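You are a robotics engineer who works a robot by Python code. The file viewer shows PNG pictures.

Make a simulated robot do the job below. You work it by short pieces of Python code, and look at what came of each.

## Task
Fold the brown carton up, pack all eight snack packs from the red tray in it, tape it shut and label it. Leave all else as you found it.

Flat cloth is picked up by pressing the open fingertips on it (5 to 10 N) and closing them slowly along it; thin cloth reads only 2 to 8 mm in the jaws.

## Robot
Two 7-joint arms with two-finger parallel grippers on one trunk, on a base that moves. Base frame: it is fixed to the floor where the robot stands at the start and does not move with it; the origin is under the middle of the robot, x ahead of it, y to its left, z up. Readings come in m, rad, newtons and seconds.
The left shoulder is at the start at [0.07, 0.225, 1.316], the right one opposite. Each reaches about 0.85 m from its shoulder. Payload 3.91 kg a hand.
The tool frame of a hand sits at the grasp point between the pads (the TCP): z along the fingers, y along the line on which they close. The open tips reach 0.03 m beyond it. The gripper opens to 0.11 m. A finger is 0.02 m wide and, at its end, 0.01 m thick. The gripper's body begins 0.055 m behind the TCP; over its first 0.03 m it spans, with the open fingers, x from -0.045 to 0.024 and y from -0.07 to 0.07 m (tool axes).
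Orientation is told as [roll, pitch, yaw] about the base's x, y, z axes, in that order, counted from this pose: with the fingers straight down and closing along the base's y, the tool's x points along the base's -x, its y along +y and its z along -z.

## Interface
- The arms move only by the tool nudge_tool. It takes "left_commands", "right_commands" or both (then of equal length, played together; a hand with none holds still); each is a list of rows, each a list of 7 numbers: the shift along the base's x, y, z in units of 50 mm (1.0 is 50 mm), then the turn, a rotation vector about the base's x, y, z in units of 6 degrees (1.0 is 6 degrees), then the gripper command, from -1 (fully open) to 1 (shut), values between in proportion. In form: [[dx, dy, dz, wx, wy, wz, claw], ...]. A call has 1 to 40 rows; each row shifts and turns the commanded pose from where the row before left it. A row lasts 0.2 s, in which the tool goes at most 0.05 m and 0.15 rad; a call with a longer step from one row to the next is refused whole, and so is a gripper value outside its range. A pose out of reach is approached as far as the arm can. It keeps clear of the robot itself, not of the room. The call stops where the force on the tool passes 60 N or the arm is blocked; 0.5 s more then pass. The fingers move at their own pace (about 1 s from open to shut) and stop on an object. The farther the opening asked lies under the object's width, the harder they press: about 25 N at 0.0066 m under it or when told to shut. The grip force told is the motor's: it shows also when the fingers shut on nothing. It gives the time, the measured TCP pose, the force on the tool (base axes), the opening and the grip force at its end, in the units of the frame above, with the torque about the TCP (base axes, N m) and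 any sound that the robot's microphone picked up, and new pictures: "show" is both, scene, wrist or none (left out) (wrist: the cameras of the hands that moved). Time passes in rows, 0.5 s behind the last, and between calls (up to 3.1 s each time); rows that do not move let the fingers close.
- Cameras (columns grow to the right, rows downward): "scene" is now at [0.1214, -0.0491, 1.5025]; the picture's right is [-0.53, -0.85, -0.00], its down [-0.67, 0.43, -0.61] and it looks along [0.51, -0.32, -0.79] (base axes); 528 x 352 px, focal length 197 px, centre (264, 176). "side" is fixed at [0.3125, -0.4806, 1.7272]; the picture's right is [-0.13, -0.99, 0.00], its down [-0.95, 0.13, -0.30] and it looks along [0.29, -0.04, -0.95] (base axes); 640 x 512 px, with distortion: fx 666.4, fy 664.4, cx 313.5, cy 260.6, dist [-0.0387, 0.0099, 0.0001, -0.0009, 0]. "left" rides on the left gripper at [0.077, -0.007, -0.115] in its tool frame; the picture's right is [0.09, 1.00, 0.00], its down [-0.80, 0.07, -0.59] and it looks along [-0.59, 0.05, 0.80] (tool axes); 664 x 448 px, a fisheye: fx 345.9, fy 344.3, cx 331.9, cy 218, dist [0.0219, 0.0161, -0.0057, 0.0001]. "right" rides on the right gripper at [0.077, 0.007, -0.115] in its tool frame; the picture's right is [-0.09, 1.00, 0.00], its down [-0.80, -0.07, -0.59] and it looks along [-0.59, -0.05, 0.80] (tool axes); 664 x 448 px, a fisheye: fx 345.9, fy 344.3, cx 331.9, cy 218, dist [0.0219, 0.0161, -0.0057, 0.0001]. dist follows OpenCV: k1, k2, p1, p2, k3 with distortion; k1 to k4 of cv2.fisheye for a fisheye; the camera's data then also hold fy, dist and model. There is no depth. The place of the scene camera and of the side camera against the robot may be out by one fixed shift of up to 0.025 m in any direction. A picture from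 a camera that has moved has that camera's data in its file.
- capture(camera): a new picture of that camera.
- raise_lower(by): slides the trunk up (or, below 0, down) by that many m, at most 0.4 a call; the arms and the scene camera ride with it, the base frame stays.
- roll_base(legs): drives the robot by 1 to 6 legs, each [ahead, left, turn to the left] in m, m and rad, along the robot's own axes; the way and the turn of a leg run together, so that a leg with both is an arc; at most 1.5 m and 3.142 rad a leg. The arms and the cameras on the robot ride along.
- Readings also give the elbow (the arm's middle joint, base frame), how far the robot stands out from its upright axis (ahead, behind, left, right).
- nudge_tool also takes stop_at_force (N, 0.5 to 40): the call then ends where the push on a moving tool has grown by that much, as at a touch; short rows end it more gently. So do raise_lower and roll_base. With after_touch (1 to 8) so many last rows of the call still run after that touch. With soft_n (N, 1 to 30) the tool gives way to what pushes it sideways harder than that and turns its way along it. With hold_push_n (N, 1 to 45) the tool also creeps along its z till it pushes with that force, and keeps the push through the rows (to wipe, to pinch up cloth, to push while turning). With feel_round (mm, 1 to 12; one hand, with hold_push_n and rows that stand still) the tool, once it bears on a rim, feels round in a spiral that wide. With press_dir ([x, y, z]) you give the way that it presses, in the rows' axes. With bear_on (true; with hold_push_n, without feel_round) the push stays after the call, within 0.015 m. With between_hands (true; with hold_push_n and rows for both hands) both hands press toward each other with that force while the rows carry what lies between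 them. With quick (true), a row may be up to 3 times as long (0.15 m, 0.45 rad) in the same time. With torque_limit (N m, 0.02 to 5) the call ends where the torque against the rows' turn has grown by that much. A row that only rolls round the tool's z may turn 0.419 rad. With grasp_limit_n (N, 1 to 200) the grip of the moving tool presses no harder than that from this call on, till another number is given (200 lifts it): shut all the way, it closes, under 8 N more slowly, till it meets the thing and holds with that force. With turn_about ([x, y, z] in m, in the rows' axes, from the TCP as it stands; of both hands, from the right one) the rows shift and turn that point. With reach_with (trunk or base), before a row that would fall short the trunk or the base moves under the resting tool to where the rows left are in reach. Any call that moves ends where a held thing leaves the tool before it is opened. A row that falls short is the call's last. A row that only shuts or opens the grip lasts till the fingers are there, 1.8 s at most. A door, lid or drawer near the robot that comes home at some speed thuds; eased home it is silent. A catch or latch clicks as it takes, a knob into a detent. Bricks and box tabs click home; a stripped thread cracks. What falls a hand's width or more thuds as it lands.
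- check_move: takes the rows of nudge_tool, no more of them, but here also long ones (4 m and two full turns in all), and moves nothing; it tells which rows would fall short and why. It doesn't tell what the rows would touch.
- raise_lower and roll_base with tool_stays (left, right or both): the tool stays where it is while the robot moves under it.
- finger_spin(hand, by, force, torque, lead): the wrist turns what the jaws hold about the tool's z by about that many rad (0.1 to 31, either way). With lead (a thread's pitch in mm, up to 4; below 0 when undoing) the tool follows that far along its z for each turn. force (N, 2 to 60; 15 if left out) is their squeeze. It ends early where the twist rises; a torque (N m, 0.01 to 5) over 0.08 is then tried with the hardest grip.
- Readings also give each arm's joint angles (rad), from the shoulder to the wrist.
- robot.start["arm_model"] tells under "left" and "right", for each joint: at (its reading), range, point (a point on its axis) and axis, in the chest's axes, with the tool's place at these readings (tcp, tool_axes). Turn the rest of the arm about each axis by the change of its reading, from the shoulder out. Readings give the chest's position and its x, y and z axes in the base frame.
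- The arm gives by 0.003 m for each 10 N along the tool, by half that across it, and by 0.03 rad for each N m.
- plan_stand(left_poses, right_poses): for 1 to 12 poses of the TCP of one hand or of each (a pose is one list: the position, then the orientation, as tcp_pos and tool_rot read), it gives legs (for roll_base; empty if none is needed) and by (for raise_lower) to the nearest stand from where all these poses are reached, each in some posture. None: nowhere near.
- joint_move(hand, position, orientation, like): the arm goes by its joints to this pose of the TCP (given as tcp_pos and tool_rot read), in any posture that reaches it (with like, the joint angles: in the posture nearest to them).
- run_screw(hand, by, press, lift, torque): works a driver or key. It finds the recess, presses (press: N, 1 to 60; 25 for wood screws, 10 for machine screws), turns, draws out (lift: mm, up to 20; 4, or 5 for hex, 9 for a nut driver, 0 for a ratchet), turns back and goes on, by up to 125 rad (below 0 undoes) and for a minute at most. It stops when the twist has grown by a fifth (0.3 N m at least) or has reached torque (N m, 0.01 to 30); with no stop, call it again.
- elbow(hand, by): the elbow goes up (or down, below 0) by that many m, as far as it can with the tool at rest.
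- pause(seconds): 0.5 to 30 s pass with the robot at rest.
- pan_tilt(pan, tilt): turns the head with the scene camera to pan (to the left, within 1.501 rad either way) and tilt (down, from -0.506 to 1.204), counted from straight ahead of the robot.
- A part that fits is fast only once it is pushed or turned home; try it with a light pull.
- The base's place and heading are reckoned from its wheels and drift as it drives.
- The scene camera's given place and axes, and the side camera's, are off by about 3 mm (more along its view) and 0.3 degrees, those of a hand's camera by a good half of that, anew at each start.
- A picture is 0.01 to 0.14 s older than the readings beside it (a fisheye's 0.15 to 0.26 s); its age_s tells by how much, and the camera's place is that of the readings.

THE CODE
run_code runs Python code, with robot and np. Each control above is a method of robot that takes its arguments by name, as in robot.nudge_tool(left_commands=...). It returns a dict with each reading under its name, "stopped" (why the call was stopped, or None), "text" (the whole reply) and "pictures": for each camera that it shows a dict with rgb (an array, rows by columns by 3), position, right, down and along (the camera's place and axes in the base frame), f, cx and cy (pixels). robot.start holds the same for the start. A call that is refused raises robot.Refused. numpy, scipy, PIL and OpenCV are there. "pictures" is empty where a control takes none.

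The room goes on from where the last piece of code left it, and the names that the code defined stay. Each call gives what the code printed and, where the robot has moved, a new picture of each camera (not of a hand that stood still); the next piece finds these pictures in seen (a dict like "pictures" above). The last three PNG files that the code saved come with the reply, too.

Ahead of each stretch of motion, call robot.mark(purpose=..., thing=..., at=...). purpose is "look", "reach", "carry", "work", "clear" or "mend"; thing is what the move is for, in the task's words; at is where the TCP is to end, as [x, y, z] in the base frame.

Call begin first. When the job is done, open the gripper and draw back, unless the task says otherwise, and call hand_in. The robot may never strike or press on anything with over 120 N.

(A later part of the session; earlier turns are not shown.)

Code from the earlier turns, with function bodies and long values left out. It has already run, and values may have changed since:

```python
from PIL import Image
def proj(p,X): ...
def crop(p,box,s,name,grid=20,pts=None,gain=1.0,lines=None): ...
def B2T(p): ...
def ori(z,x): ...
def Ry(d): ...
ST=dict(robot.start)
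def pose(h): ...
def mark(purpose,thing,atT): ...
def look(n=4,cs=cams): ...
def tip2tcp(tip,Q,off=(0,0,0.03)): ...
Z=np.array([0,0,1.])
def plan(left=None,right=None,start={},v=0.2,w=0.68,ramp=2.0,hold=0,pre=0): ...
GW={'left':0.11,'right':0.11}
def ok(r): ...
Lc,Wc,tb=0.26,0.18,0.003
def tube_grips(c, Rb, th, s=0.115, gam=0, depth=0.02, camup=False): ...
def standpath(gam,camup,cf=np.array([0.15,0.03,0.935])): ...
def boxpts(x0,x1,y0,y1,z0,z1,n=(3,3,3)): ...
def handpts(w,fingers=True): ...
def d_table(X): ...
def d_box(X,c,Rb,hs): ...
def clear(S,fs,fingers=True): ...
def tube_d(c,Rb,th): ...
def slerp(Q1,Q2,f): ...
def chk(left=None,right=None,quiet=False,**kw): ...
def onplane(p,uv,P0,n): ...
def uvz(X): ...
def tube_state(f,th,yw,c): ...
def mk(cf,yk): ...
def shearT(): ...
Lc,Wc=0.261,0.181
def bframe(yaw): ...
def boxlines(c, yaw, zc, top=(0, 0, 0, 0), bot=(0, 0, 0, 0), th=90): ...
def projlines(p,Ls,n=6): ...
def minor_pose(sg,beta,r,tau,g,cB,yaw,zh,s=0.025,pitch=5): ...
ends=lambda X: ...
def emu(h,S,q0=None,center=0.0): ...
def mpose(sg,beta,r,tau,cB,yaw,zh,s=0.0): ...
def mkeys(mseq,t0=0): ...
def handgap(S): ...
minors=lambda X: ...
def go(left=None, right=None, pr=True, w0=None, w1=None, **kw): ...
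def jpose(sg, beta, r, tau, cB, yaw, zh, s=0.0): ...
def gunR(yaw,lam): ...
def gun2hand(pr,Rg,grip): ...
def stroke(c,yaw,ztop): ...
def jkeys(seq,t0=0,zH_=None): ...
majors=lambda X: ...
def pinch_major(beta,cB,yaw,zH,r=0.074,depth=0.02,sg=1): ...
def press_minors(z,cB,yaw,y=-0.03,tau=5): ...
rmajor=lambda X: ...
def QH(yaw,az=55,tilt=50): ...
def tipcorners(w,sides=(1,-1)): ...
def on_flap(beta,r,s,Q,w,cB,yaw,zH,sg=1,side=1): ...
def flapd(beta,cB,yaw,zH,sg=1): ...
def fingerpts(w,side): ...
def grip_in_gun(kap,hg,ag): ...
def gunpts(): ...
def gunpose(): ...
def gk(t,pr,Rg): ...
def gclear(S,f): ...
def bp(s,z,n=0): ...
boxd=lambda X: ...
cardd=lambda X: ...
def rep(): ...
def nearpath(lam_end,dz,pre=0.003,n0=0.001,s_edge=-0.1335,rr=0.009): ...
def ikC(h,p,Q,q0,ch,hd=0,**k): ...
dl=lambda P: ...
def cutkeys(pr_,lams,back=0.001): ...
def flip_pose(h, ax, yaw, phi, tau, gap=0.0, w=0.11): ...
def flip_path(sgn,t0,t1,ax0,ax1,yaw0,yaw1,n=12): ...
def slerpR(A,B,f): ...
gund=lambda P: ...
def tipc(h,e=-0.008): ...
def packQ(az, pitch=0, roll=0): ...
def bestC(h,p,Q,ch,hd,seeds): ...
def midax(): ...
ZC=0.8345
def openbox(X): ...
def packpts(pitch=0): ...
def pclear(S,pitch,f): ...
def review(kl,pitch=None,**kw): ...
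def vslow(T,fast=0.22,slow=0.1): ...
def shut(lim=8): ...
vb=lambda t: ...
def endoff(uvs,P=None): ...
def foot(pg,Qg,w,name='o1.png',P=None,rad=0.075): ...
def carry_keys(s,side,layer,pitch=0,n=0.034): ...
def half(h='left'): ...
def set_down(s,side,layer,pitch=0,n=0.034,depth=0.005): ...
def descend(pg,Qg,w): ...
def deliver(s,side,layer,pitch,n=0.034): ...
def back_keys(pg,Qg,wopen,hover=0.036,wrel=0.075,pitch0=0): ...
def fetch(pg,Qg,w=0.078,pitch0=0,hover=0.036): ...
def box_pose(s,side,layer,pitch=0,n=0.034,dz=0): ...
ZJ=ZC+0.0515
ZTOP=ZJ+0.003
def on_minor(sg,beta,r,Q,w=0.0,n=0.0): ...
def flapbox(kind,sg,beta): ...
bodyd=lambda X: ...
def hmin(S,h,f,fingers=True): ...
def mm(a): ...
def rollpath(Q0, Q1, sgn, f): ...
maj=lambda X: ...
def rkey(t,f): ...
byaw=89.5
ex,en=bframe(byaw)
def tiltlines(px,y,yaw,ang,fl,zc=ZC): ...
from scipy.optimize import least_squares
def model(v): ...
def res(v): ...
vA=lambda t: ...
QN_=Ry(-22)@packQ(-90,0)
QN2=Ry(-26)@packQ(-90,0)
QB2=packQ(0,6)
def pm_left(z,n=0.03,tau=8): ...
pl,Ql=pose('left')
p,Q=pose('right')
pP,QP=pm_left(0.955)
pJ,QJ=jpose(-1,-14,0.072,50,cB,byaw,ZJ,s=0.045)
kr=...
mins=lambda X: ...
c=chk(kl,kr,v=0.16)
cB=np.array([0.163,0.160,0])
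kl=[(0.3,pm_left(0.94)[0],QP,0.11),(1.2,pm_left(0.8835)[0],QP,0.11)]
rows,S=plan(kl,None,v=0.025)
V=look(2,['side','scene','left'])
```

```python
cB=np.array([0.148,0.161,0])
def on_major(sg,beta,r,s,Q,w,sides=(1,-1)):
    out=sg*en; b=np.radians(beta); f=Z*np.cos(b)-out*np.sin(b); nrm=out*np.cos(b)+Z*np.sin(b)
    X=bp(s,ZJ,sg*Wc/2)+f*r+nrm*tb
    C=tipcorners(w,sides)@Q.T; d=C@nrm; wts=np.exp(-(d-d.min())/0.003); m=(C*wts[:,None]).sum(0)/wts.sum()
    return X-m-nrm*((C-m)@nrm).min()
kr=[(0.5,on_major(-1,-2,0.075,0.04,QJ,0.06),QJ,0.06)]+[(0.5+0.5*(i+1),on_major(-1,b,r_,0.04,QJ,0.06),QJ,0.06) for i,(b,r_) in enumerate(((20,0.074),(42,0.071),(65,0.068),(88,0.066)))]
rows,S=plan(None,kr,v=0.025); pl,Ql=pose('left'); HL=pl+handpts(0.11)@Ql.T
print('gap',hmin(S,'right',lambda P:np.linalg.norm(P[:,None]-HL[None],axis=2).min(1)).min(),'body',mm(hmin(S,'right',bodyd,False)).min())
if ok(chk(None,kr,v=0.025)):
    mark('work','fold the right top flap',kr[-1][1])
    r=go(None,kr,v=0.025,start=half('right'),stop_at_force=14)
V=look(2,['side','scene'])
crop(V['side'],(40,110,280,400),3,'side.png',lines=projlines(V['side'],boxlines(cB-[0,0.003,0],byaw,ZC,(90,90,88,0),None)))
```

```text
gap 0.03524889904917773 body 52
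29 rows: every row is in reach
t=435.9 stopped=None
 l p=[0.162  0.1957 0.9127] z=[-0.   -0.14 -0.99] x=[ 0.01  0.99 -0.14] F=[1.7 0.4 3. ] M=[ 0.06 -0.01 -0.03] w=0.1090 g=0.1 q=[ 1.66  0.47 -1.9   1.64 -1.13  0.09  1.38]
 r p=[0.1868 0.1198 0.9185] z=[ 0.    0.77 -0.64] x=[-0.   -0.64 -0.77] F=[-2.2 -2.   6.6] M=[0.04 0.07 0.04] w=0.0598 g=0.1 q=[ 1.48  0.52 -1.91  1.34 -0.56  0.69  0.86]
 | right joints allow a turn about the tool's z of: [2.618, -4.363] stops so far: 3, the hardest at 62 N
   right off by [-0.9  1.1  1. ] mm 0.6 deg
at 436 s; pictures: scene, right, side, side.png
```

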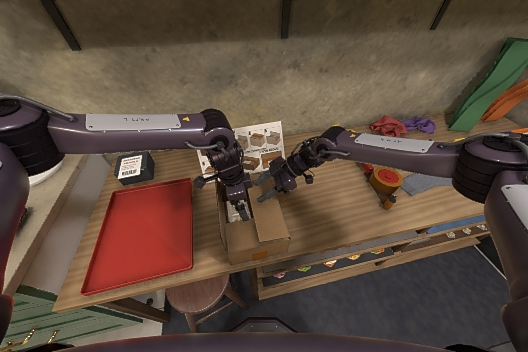

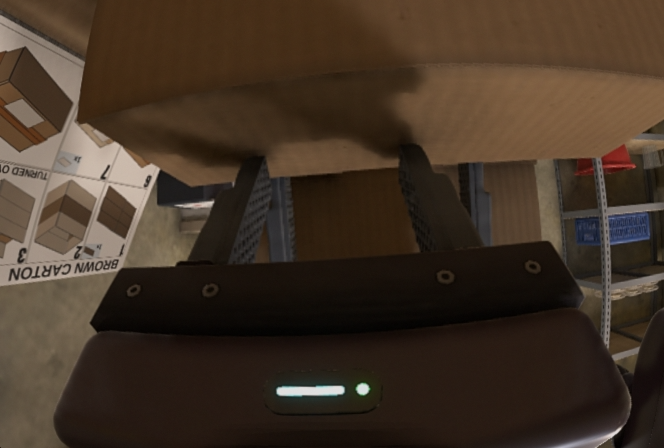

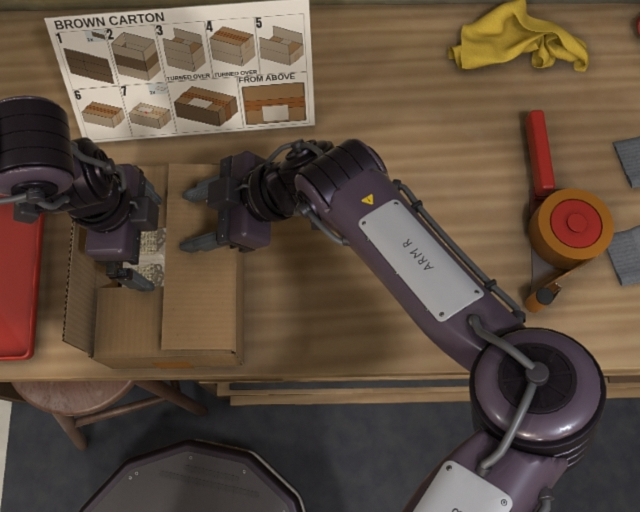

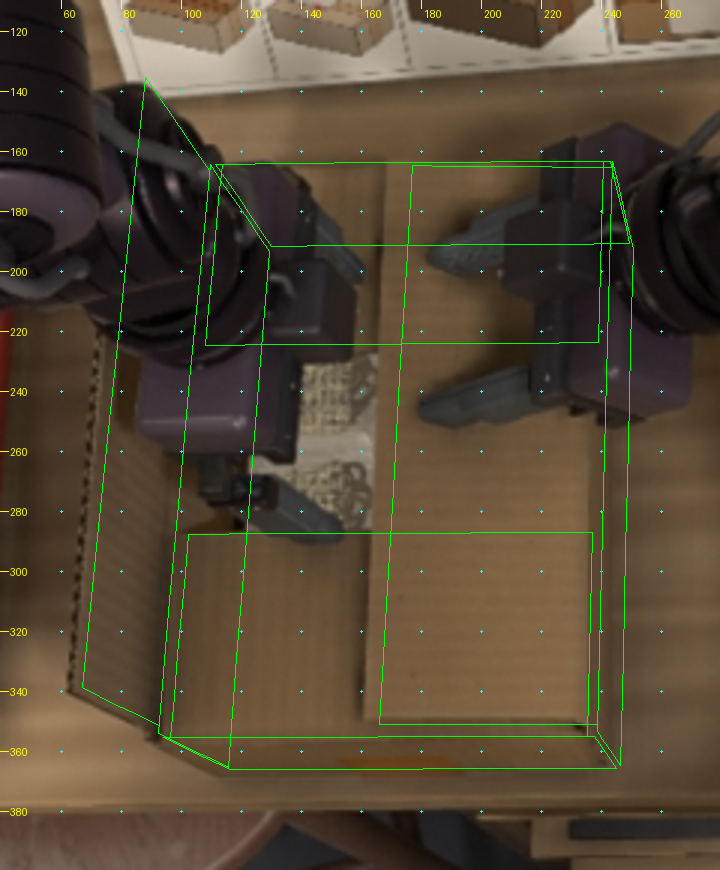

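```python
cB=np.array([0.148,0.169,0]); byaw=90.6; ex,en=bframe(byaw)
Qh=QH(byaw); pl,Ql=pose('left'); p,Q=pose('right')
pS0=on_major(1,-13,0.074,-0.10,Qh,0.078,(-1,))
print(pS0)
kl=[(0.9,pl+np.array([0,0.004,0.085]),Ql,0.11),(1.4,np.array([0.14,0.225,1.032]),slerpR(Ql,Qh,0.2),0.10),(2.2,np.array([0.085,0.315,1.025]),slerpR(Ql,Qh,0.75),0.085),(2.7,pS0+np.array([0,0.012,0.018]),Qh,0.078),(3.1,pS0,Qh,0.078)]
kr=[(0.6,p-Z*0.003,Q,0.06),(3.1,None,None,None)]
rows,S=plan(kl,kr,v=0.16); lm=flapbox('major',1,0)
print(mm(hmin(S,'left',lm)),'gap',handgap(S))
o=emu('left',S['left']); print(np.round([m for q,e,m,pts in o],2).min(),o[-1][0].round(2),o[-1][3][3:5].round(2))
if ok(chk(kl,kr,v=0.16)) and hmin(S,'left',lm).min()>0.008:
    mark('reach','left top flap',pS0)
    r=go(kl,kr,v=0.16)
    V=look(2,['side','scene'])
    crop(V['side'],(40,110,280,400),3,'side.png',lines=projlines(V['side'],boxlines(cB-[0,0.003,0],byaw,ZC,(90,90,89,0),None)))
    crop(V['scene'],(180,140,320,290),6,'scene.png',grid=0,lines=projlines(V['scene'],boxlines(cB,byaw,ZC,(90,90,89,0),None)))
```

```text
[0.0672 0.3288 0.9698]
[27 31 46 51 47 37 26 20 20 27 26 26 15] gap 0.032191975034646214
0.0 [ 2.1   1.84 -2.57  2.51 -0.47 -0.26  1.18] [[-0.2   0.73  1.19]
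 [-0.03  0.51  1.13]]
12 rows: every row is in reach
t=442.9 stopped=None
 l p=[0.0676 0.3281 0.968 ] z=[ 0.44 -0.62 -0.64] x=[-0.38  0.52 -0.77] F=[ 0.4  0.  -1.1] M=[0.02 0.01 0.  ] w=0.0777 g=0.0 q=[-0.47  0.6   0.36  2.48 -1.18 -0.41  0.98]
 r p=[0.189  0.1194 0.9142] z=[ 0.    0.77 -0.64] x=[-0.   -0.64 -0.77] F=[-0.1 -1.1  6.2] M=[ 0.05 -0.01  0.01] w=0.0602 g=0.0 q=[ 1.48  0.51 -1.92  1.33 -0.54  0.69  0.86]
 | left joints allow a turn about the tool's z of: [4.189, -2.094] right joints allow a turn about the tool's z of: [2.618, -4.363] stops so far: 3, the hardest at 62 N
   left off by [ 0.4 -0.7 -1.8] mm 0.1 deg
   right off by [ 2.3 -0.5 -1.3] mm 0.1 deg
at 443 s; pictures: scene, right, left, side, side.png, scene.png
```

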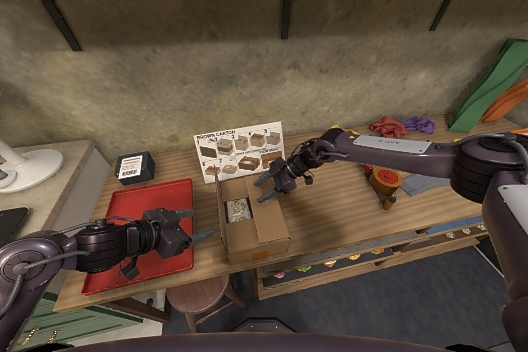

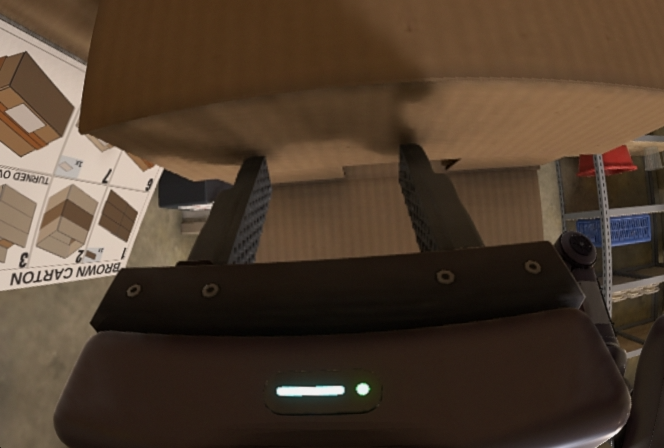

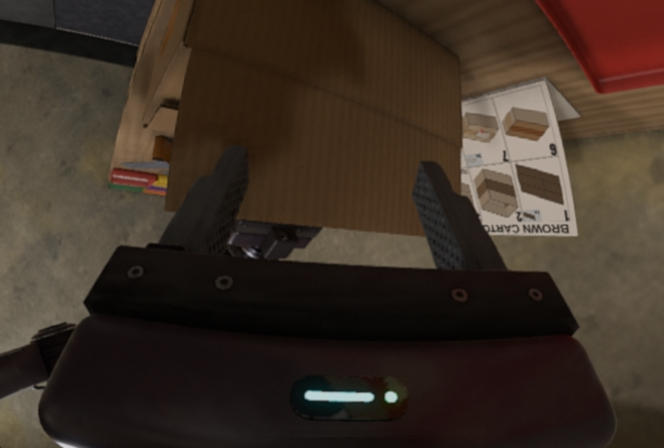

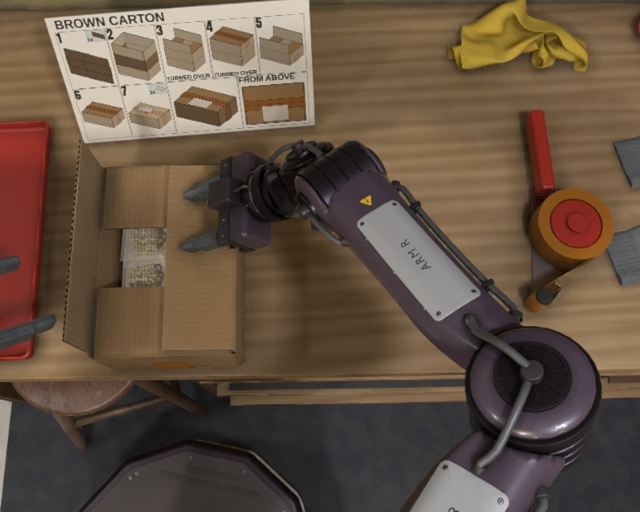

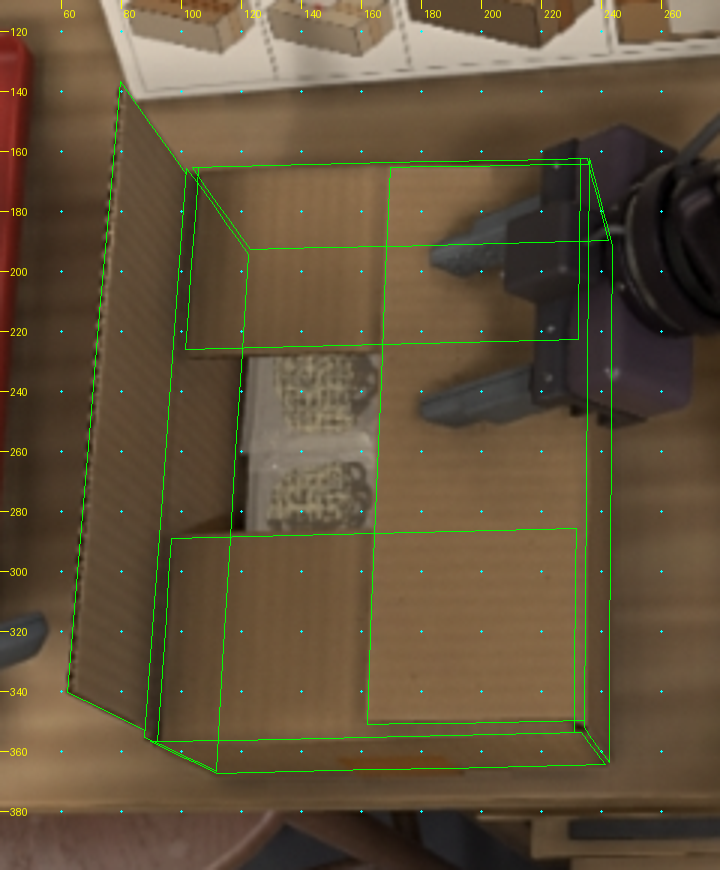

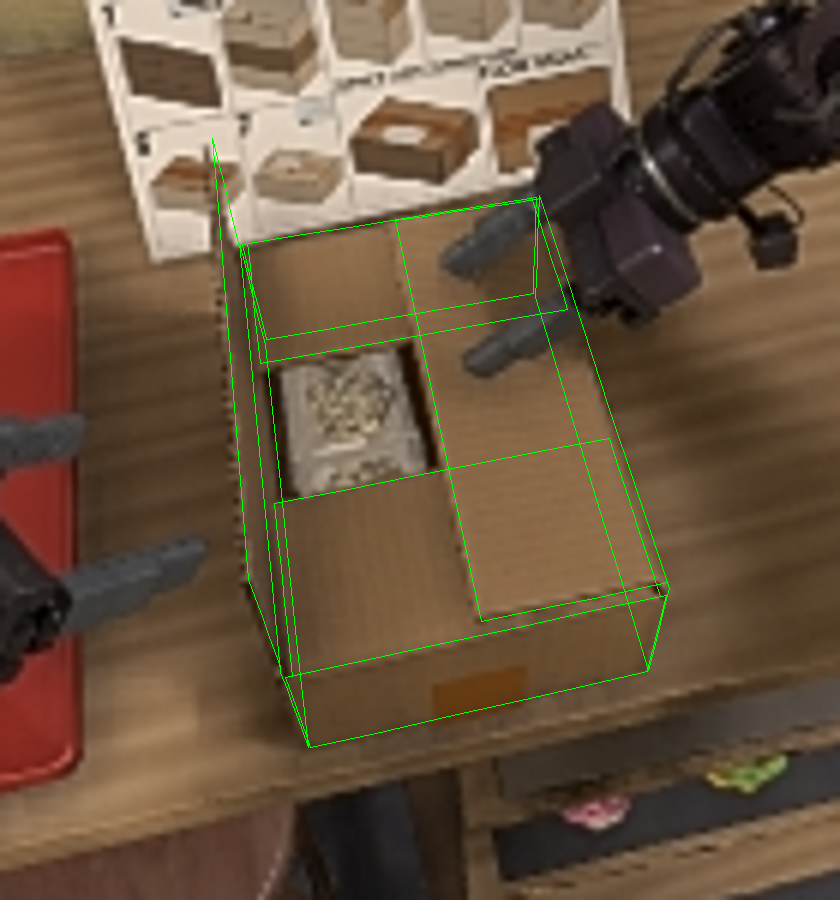

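```python
cB=np.array([0.148,0.1695,0]); byaw=90.1; ex,en=bframe(byaw); Qh=QH(byaw)
C=tipcorners(0.078)@Qh.T; low=C[:,2].min()
def holdp(s,n,dz): return bp(s,ZTOP+dz,n)-np.r_[(Qh@np.array([0,0,0.03]))[:2],low]
kl=[(0.5,on_major(1,-2,0.075,-0.10,Qh,0.078,(-1,)),Qh,0.078)]+[(0.5+0.5*(i+1),on_major(1,b,r_,-0.101,Qh,0.078,(-1,)),Qh,0.078) for i,(b,r_) in enumerate(((20,0.074),(42,0.072),(62,0.071),(77,0.078)))]
kl+=[(3.0,holdp(-0.069,0.012,0.007),Qh,0.078),(3.4,holdp(-0.069,-0.002,0.004),Qh,0.078),(3.8,holdp(-0.069,-0.002,-0.003),Qh,0.078)]
for k in kl:
    C=k[1]+tipcorners(0.078)@Qh.T-bp(0,ZTOP); print('left finger',np.round([C[:4].mean(0)@ex,C[:4].mean(0)@en,C[:4,2].min()],3),'right finger',np.round([C[4:].mean(0)@ex,C[4:].mean(0)@en,C[4:,2].min()],3))
rows,S=plan(kl,None,v=0.025); p,Q=pose('right'); HR=p+handpts(0.06)@Q.T
print('gap',hmin(S,'left',lambda P:np.linalg.norm(P[:,None]-HR[None],axis=2).min(1)).min())
o=emu('left',S['left']); print(np.round([m for q,e,m,pts in o],2).min(),o[-1][0].round(2),o[-1][3][3:5].round(2))
c=chk(kl,None,v=0.025); print(B2T(ST['left_elbow']) if 'left_elbow' in ST else [k for k in ST if 'elbow' in k])
```

```text
left finger [-0.031  0.152  0.059] right finger [-0.101  0.103  0.059]
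left finger [-0.031  0.123  0.057] right finger [-0.101  0.074  0.057]
left finger [-0.028  0.095  0.049] right finger [-0.098  0.045  0.049]
left finger [-0.027  0.076  0.033] right finger [-0.097  0.027  0.033]
left finger [-0.027  0.061  0.018] right finger [-0.097  0.011  0.018]
left finger [-0.034  0.037  0.007] right finger [-0.104 -0.013  0.007]
left finger [-0.034  0.023  0.004] right finger [-0.104 -0.027  0.004]
left finger [-0.034  0.023 -0.003] right finger [-0.104 -0.027 -0.003]
gap 0.04899570736477483
0.02 [-0.28  0.39 -0.31  2.28 -0.66 -0.85  0.52] [[-0.25  0.56  0.96]
 [-0.03  0.38  1.03]]
35 rows: every row is in reach
[-0.2674  0.6215  1.0102]
at 443 s; pictures: scene, side
```

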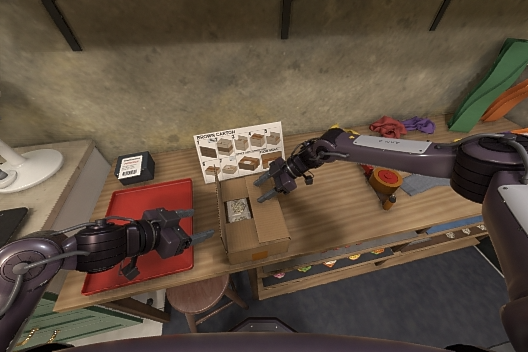

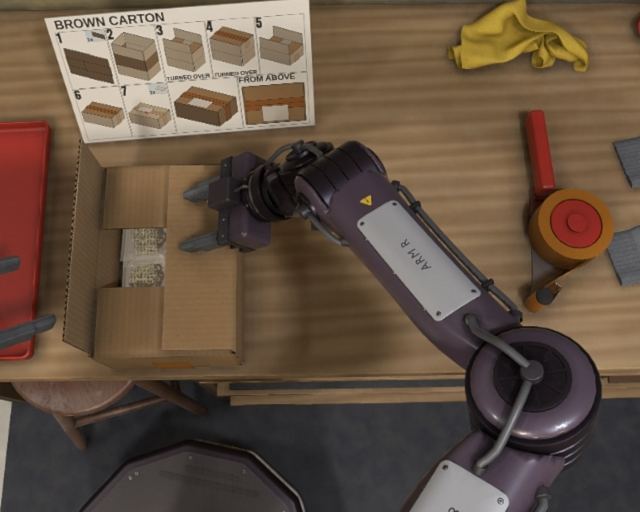

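```python
mark('work','fold the left top flap and hold both shut',kl[-1][1])
r=go(kl,None,v=0.025,start=half(),stop_at_force=18)
V=look(3,['side','scene'])
crop(V['side'],(40,130,280,400),3,'side.png',lines=projlines(V['side'],boxlines(cB-[0,0.003,0],byaw,ZC,(90,90,90,90),None)))
```

```text
t=450.3 stopped=None
 l p=[0.0675 0.1847 0.9139] z=[ 0.44 -0.63 -0.64] x=[-0.37  0.52 -0.77] F=[-1.6  0.3  0.1] M=[0.01 0.   0.01] w=0.0778 g=0.2 q=[-0.26  0.4  -0.31  2.26 -0.68 -0.84  0.56]
 r p=[0.1897 0.1175 0.9133] z=[ 0.01  0.77 -0.64] x=[-0.   -0.64 -0.77] F=[ 2.  -0.9  3.4] M=[ 0.05 -0.16 -0.03] w=0.0603 g=0.8 q=[ 1.48  0.52 -1.93  1.33 -0.54  0.68  0.86]
 | left joints allow a turn about the tool's z of: [4.189, -1.396] stops so far: 3, the hardest at 62 N
   left off by [ 1.7 -1.5  1.7] mm 0.4 deg
at 450 s; pictures: scene, left, side, side.png
```

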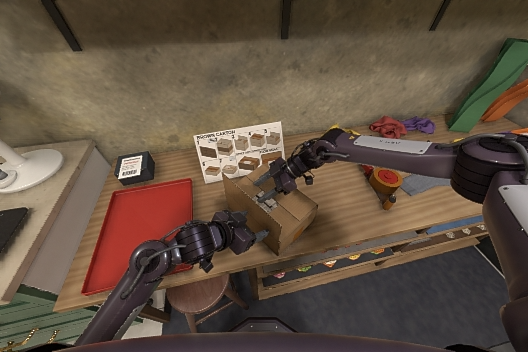

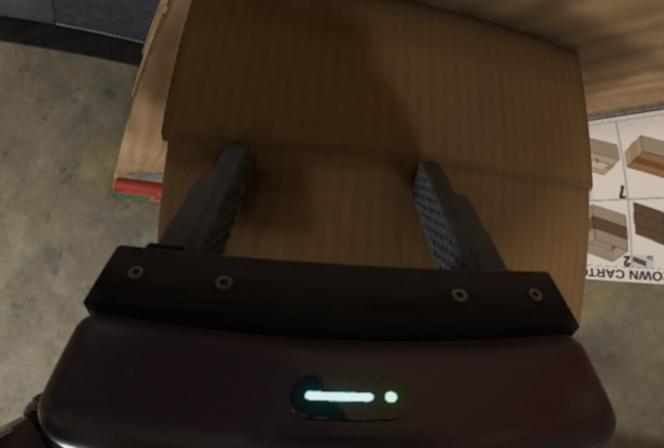

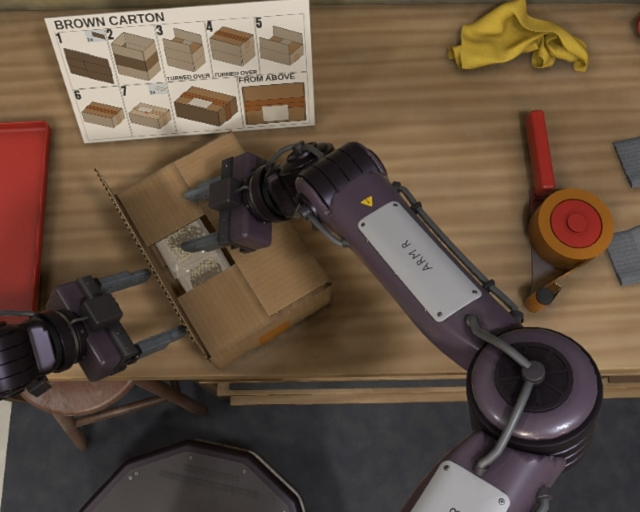

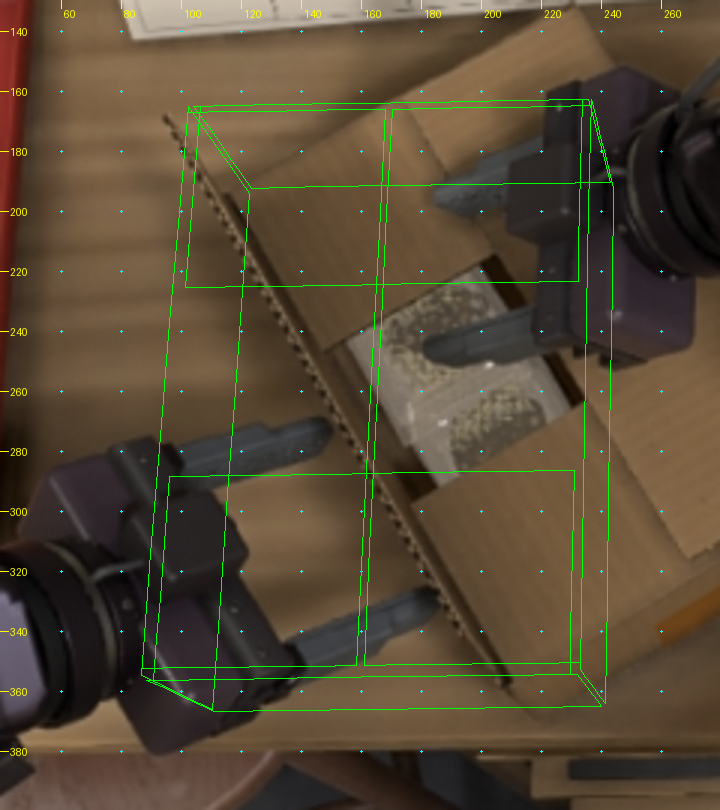

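```python
V=look(5,['side','scene','right'])
Sd=V['side']
def model(v):
    x,y,yaw,bl,br=v; L=boxlines(np.array([x,y,0]),yaw,ZC,(90,90,br,bl),None)
    return np.array([L[7][1],L[7][2],L[5][1],L[5][2],L[1][2],L[3][2],L[6][2],L[0][0]])
print(proj(Sd,model([0.16,0.115,122,8,75])).round(0))
obs={0:(210,358),1:(94.5,168),2:(268,315),3:(172.5,166),4:(177,297.5),5:(148,247)}
def res(v):
    P_=proj(Sd,model(v)); return np.concatenate([P_[k]-o for k,o in obs.items()])
s_=least_squares(res,[0.16,0.115,122,8,75]); print(s_.x.round(4),s_.fun.round(1))
x,y,yaw,bl,br=s_.x
crop(Sd,(70,110,350,390),3.3,'side.png',lines=projlines(Sd,boxlines(np.array([x,y,0]),yaw,ZC,(90,90,br,bl),None)))
crop(V['scene'],(200,140,340,280),7,'scene.png',grid=0,lines=projlines(V['scene'],boxlines(np.array([x,y+0.003,0]),yaw,ZC,(90,90,br,bl),None)))
crop(V['right'],(0,0,664,330),2,'right.png',grid=0,gain=1.4)
```

```text
[[187. 348.]
 [ 84. 173.]
 [256. 320.]
 [156. 162.]
 [163. 308.]
 [130. 254.]
 [ 96. 203.]
 [316. 308.]]
[  0.1658   0.0936 122.4829   3.752   85.1831] [ -7.6 -12.7   1.7   3.5   5.    3.4   0.   -1.8   2.9   6.4  -1.1   3.2]
at 450 s; pictures: side.png, scene.png, right.png
```

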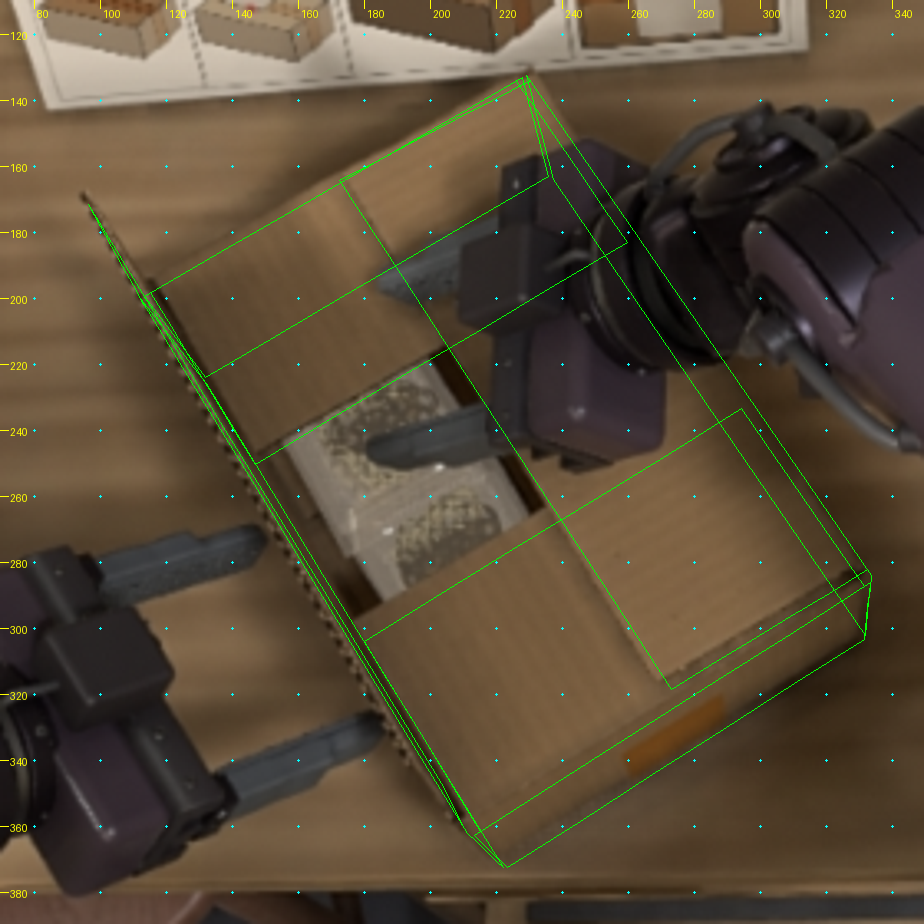

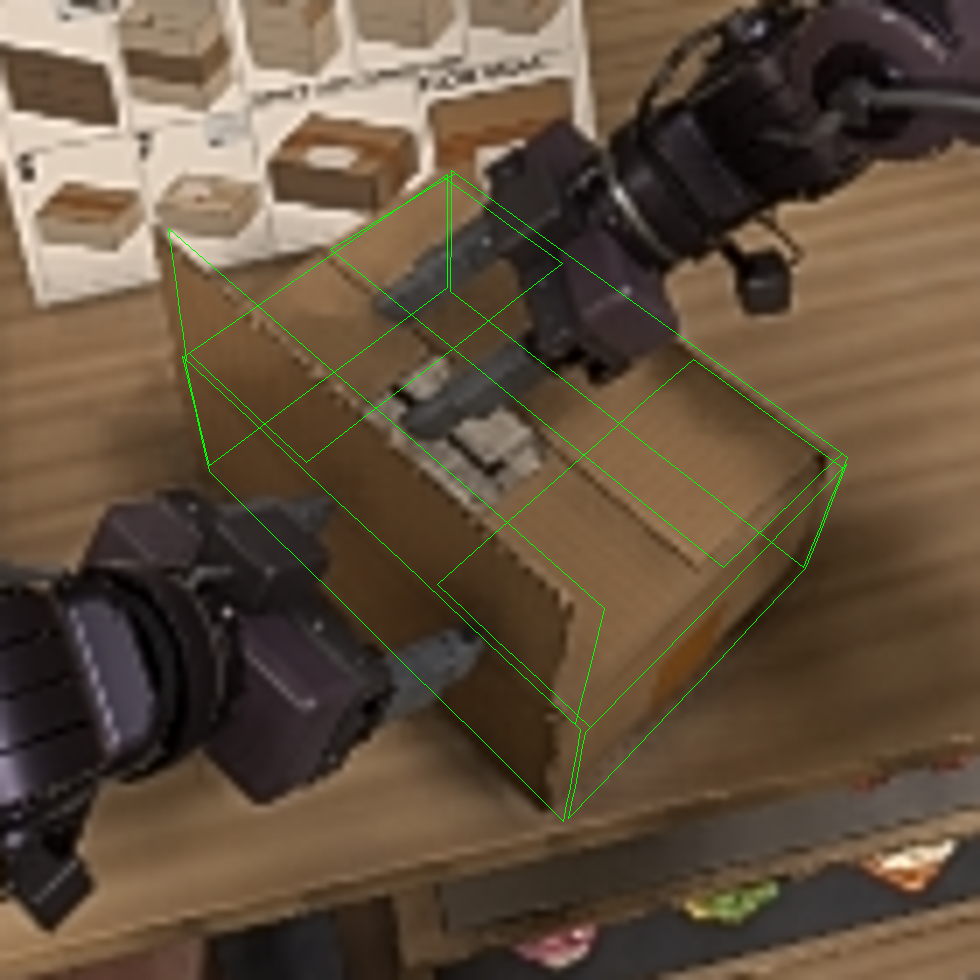

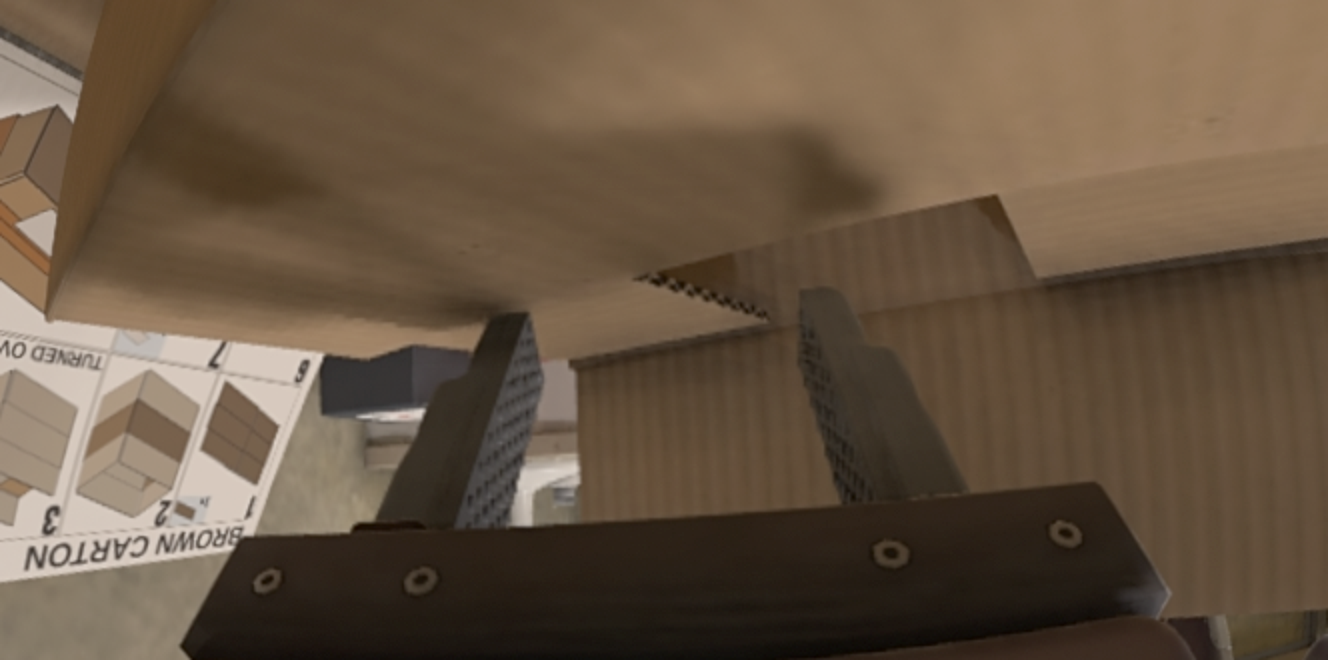

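```python
obs={1:(94.5,168),2:(268,315),3:(172.5,166),4:(177,297.5),5:(148,247),7:(331,303)}
s_=least_squares(res,[0.16,0.115,122,2,88]); print(s_.x.round(4),s_.fun.round(1))
cB=np.array([s_.x[0],s_.x[1]+0.003,0]); byaw=s_.x[2]; ex,en=bframe(byaw)
pl,Ql=pose('left'); C=pl+tipcorners(0.078)@Ql.T-cB
print('left tips s,n,z',np.c_[C@ex,C@en,C[:,2]].round(3)[[0,1,2,3,4,5,6,7]])
p,Q=pose('right')
def on_wall(sg,s,z,Q,w,sides,gap=0):
    nrm=sg*en; X=bp(s,z,sg*(0.0935+gap)); C=tipcorners(w,sides)@Q.T; d=C@nrm; wts=np.exp(-(d-d.min())/0.003); m=(C*wts[:,None]).sum(0)/wts.sum()
    return X-m-nrm*((C-m)@nrm).min()
print(QJ[:,1])
pRW=on_wall(-1,-0.062,0.872,QJ,0.06,(1,),0.006)
kr=[(0.7,p+np.array([0,-0.006,0.072]),Q,0.06),(1.3,np.array([0.19,0.03,0.992]),QJ,0.06),(1.9,np.r_[pRW[:2]+[0.004,-0.018],0.955],QJ,0.06),(2.6,pRW,QJ,0.06)]
rows,S=plan(None,kr,v=0.15)
print('major50',mm(hmin(S,'right',flapbox('major',-1,50))),'body',mm(hmin(S,'right',bodyd)),'table',mm(hmin(S,'right',d_table)).min(),'gun',mm(hmin(S,'right',gund)).min())
c=chk(None,kr,v=0.15)
```

```text
[  0.1704   0.0957 121.7156   2.5358  91.3273] [-0.3 -0.6  2.6  2.4  1.  -2.3  0.6  2.5 -2.5 -1.  -1.6 -1.6]
left tips s,n,z [[-0.002  0.101  0.901]
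 [ 0.006  0.101  0.901]
 [-0.002  0.112  0.888]
 [ 0.006  0.113  0.888]
 [-0.08   0.096  0.902]
 [-0.088  0.096  0.902]
 [-0.08   0.108  0.888]
 [-0.088  0.107  0.888]]
[-1.      0.0087  0.    ]
major50 [-1  2  6 20 16 20 21 34 45 53 50 31 12 15] body [ 3 17 45 73 80 81 82 78 71 63 53 33 11  4] table 78 gun 141
13 rows: every row is in reach
at 450 s; pictures: scene, side
```

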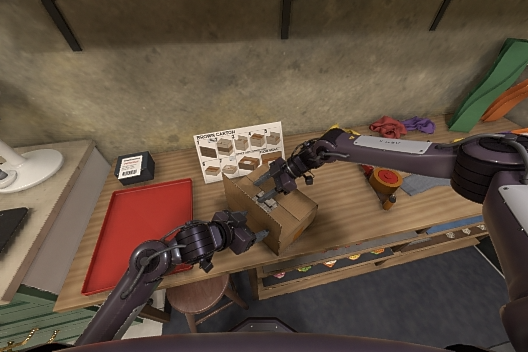

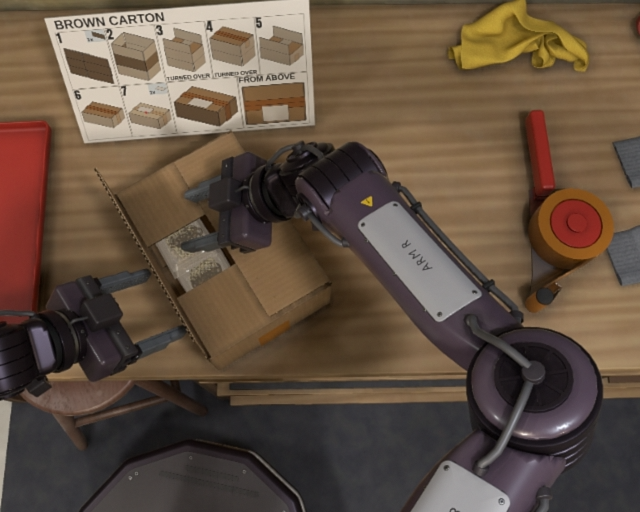

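```python
pRW=on_wall(-1,-0.043,0.874,QJ,0.06,(1,),0.008)
kr=[(0.7,p+np.array([0,-0.006,0.072]),Q,0.06),(1.3,np.array([0.195,0.03,0.992]),QJ,0.06),(1.9,np.r_[pRW[:2]+[0.004,-0.02],0.96],QJ,0.06),(2.6,pRW,QJ,0.06)]
if ok(chk(None,kr,v=0.13)):
    mark('mend','carton, to turn it back square',pRW)
    r=go(None,kr,v=0.13)
V=look(3,['side','scene'])
crop(V['side'],(70,110,350,390),3.3,'side.png',lines=projlines(V['side'],boxlines(cB-[0,0.003,0],byaw,ZC,(90,90,50,2),None)))
```

```text
14 rows: every row is in reach
t=453.4 stopped=None
 l p=[0.0677 0.1841 0.914 ] z=[ 0.44 -0.63 -0.64] x=[-0.37  0.53 -0.77] F=[-0.   0.4  0. ] M=[ 0.   -0.01  0.05] w=0.0777 g=0.1 q=[-0.26  0.4  -0.32  2.26 -0.67 -0.84  0.55]
 r p=[ 0.2202 -0.0392  0.8869] z=[ 0.    0.76 -0.65] x=[-0.01 -0.65 -0.76] F=[ 0.1  0.3 -0.8] M=[-0.    0.01  0.03] w=0.0602 g=0.0 q=[ 1.47  0.5  -2.08  0.87 -0.63  1.09  0.57]
 | right joints allow a turn about the tool's z of: [3.142, -4.363] stops so far: 3, the hardest at 62 N
   right off by [-3.7  0.8  0. ] mm 0.3 deg
at 453 s; pictures: scene, right, side, side.png
```

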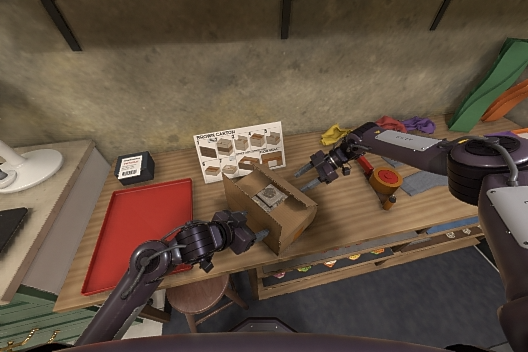

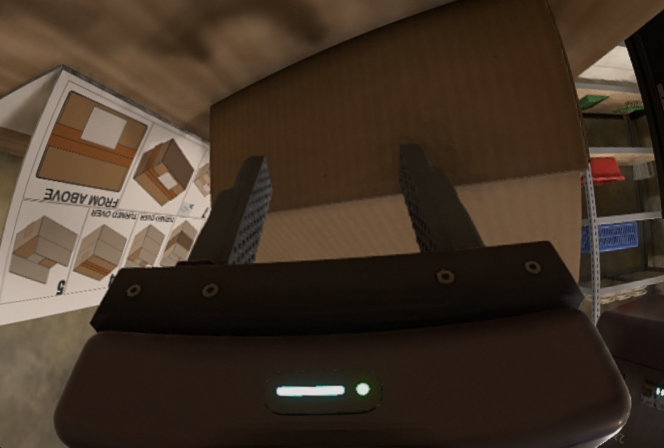

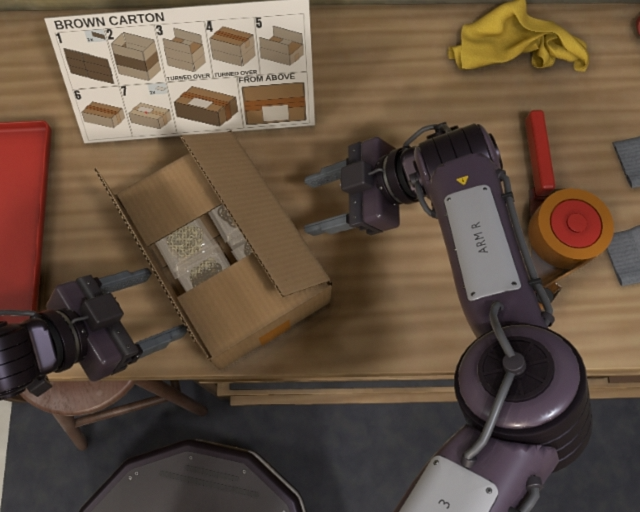

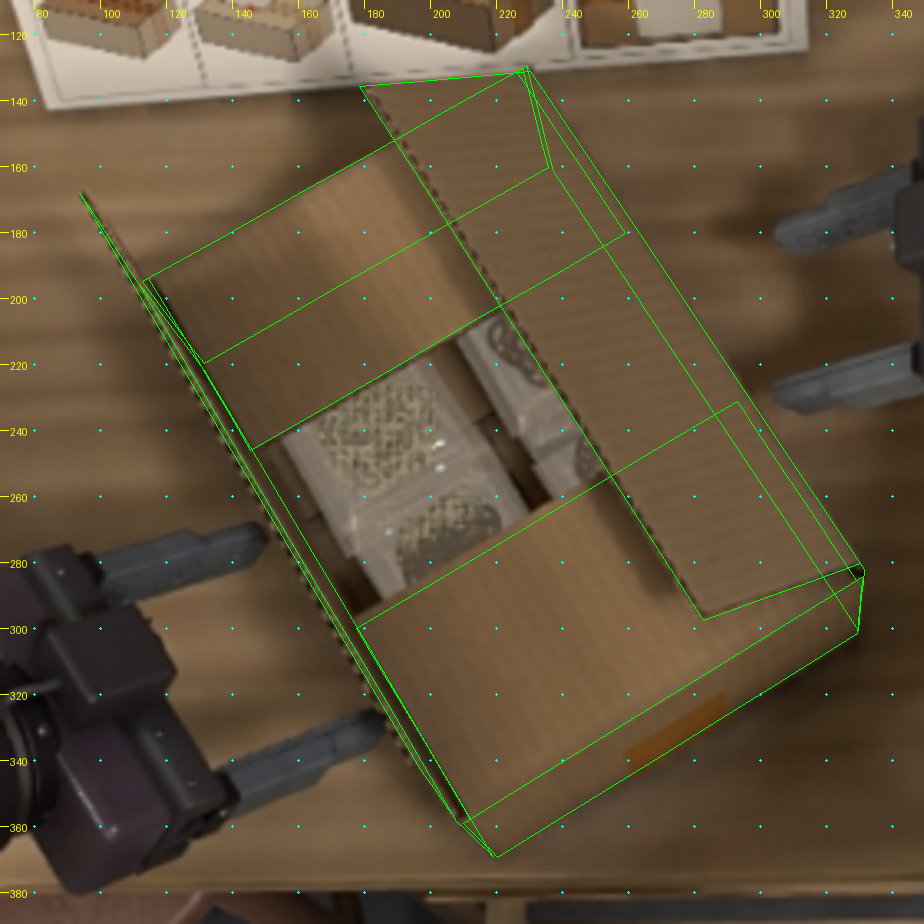

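```python
import inspect
V=look(3,('scene','side','left','right'))
Ls=boxlines(cB-np.array([0,0.003]),byaw,ZC,(90,90,50,2),None) if len(cB)==2 else boxlines(cB-np.array([0,0.003,0]),byaw,ZC,(90,90,50,2),None)
crop(V['side'],(0,0,640,512),1.8,'a.png',grid=0,lines=projlines(V['side'],Ls))
crop(V['scene'],(0,0,528,352),2,'b.png',grid=0)
im=np.vstack([V['left']['rgb'],V['right']['rgb']]); Image.fromarray(im).save('c.png')
print(cB,byaw,ex,en); print(pose('left'),pose('right'),GW)
print(ST['left_force'],ST['right_force'])
```

```text
[0.1704 0.0987 0.    ] 121.71559264535766 [0.8507 0.5257 0.    ] [-0.5257  0.8507  0.    ]
(array([0.0677, 0.1841, 0.914 ]), array([[-0.37  ,  0.8198,  0.437 ],
       [ 0.5263,  0.5726, -0.6286],
       [-0.7656, -0.0026, -0.6433]])) (array([ 0.2202, -0.0392,  0.8869]), array([[-0.0057, -1.    ,  0.0037],
       [-0.6463,  0.0066,  0.763 ],
       [-0.763 ,  0.0019, -0.6464]])) {'left': 0.078, 'right': 0.06}
[0.0, 0.4, 0.0] [0.1, 0.3, -0.8]
at 453 s; pictures: a.png, b.png, c.png
```

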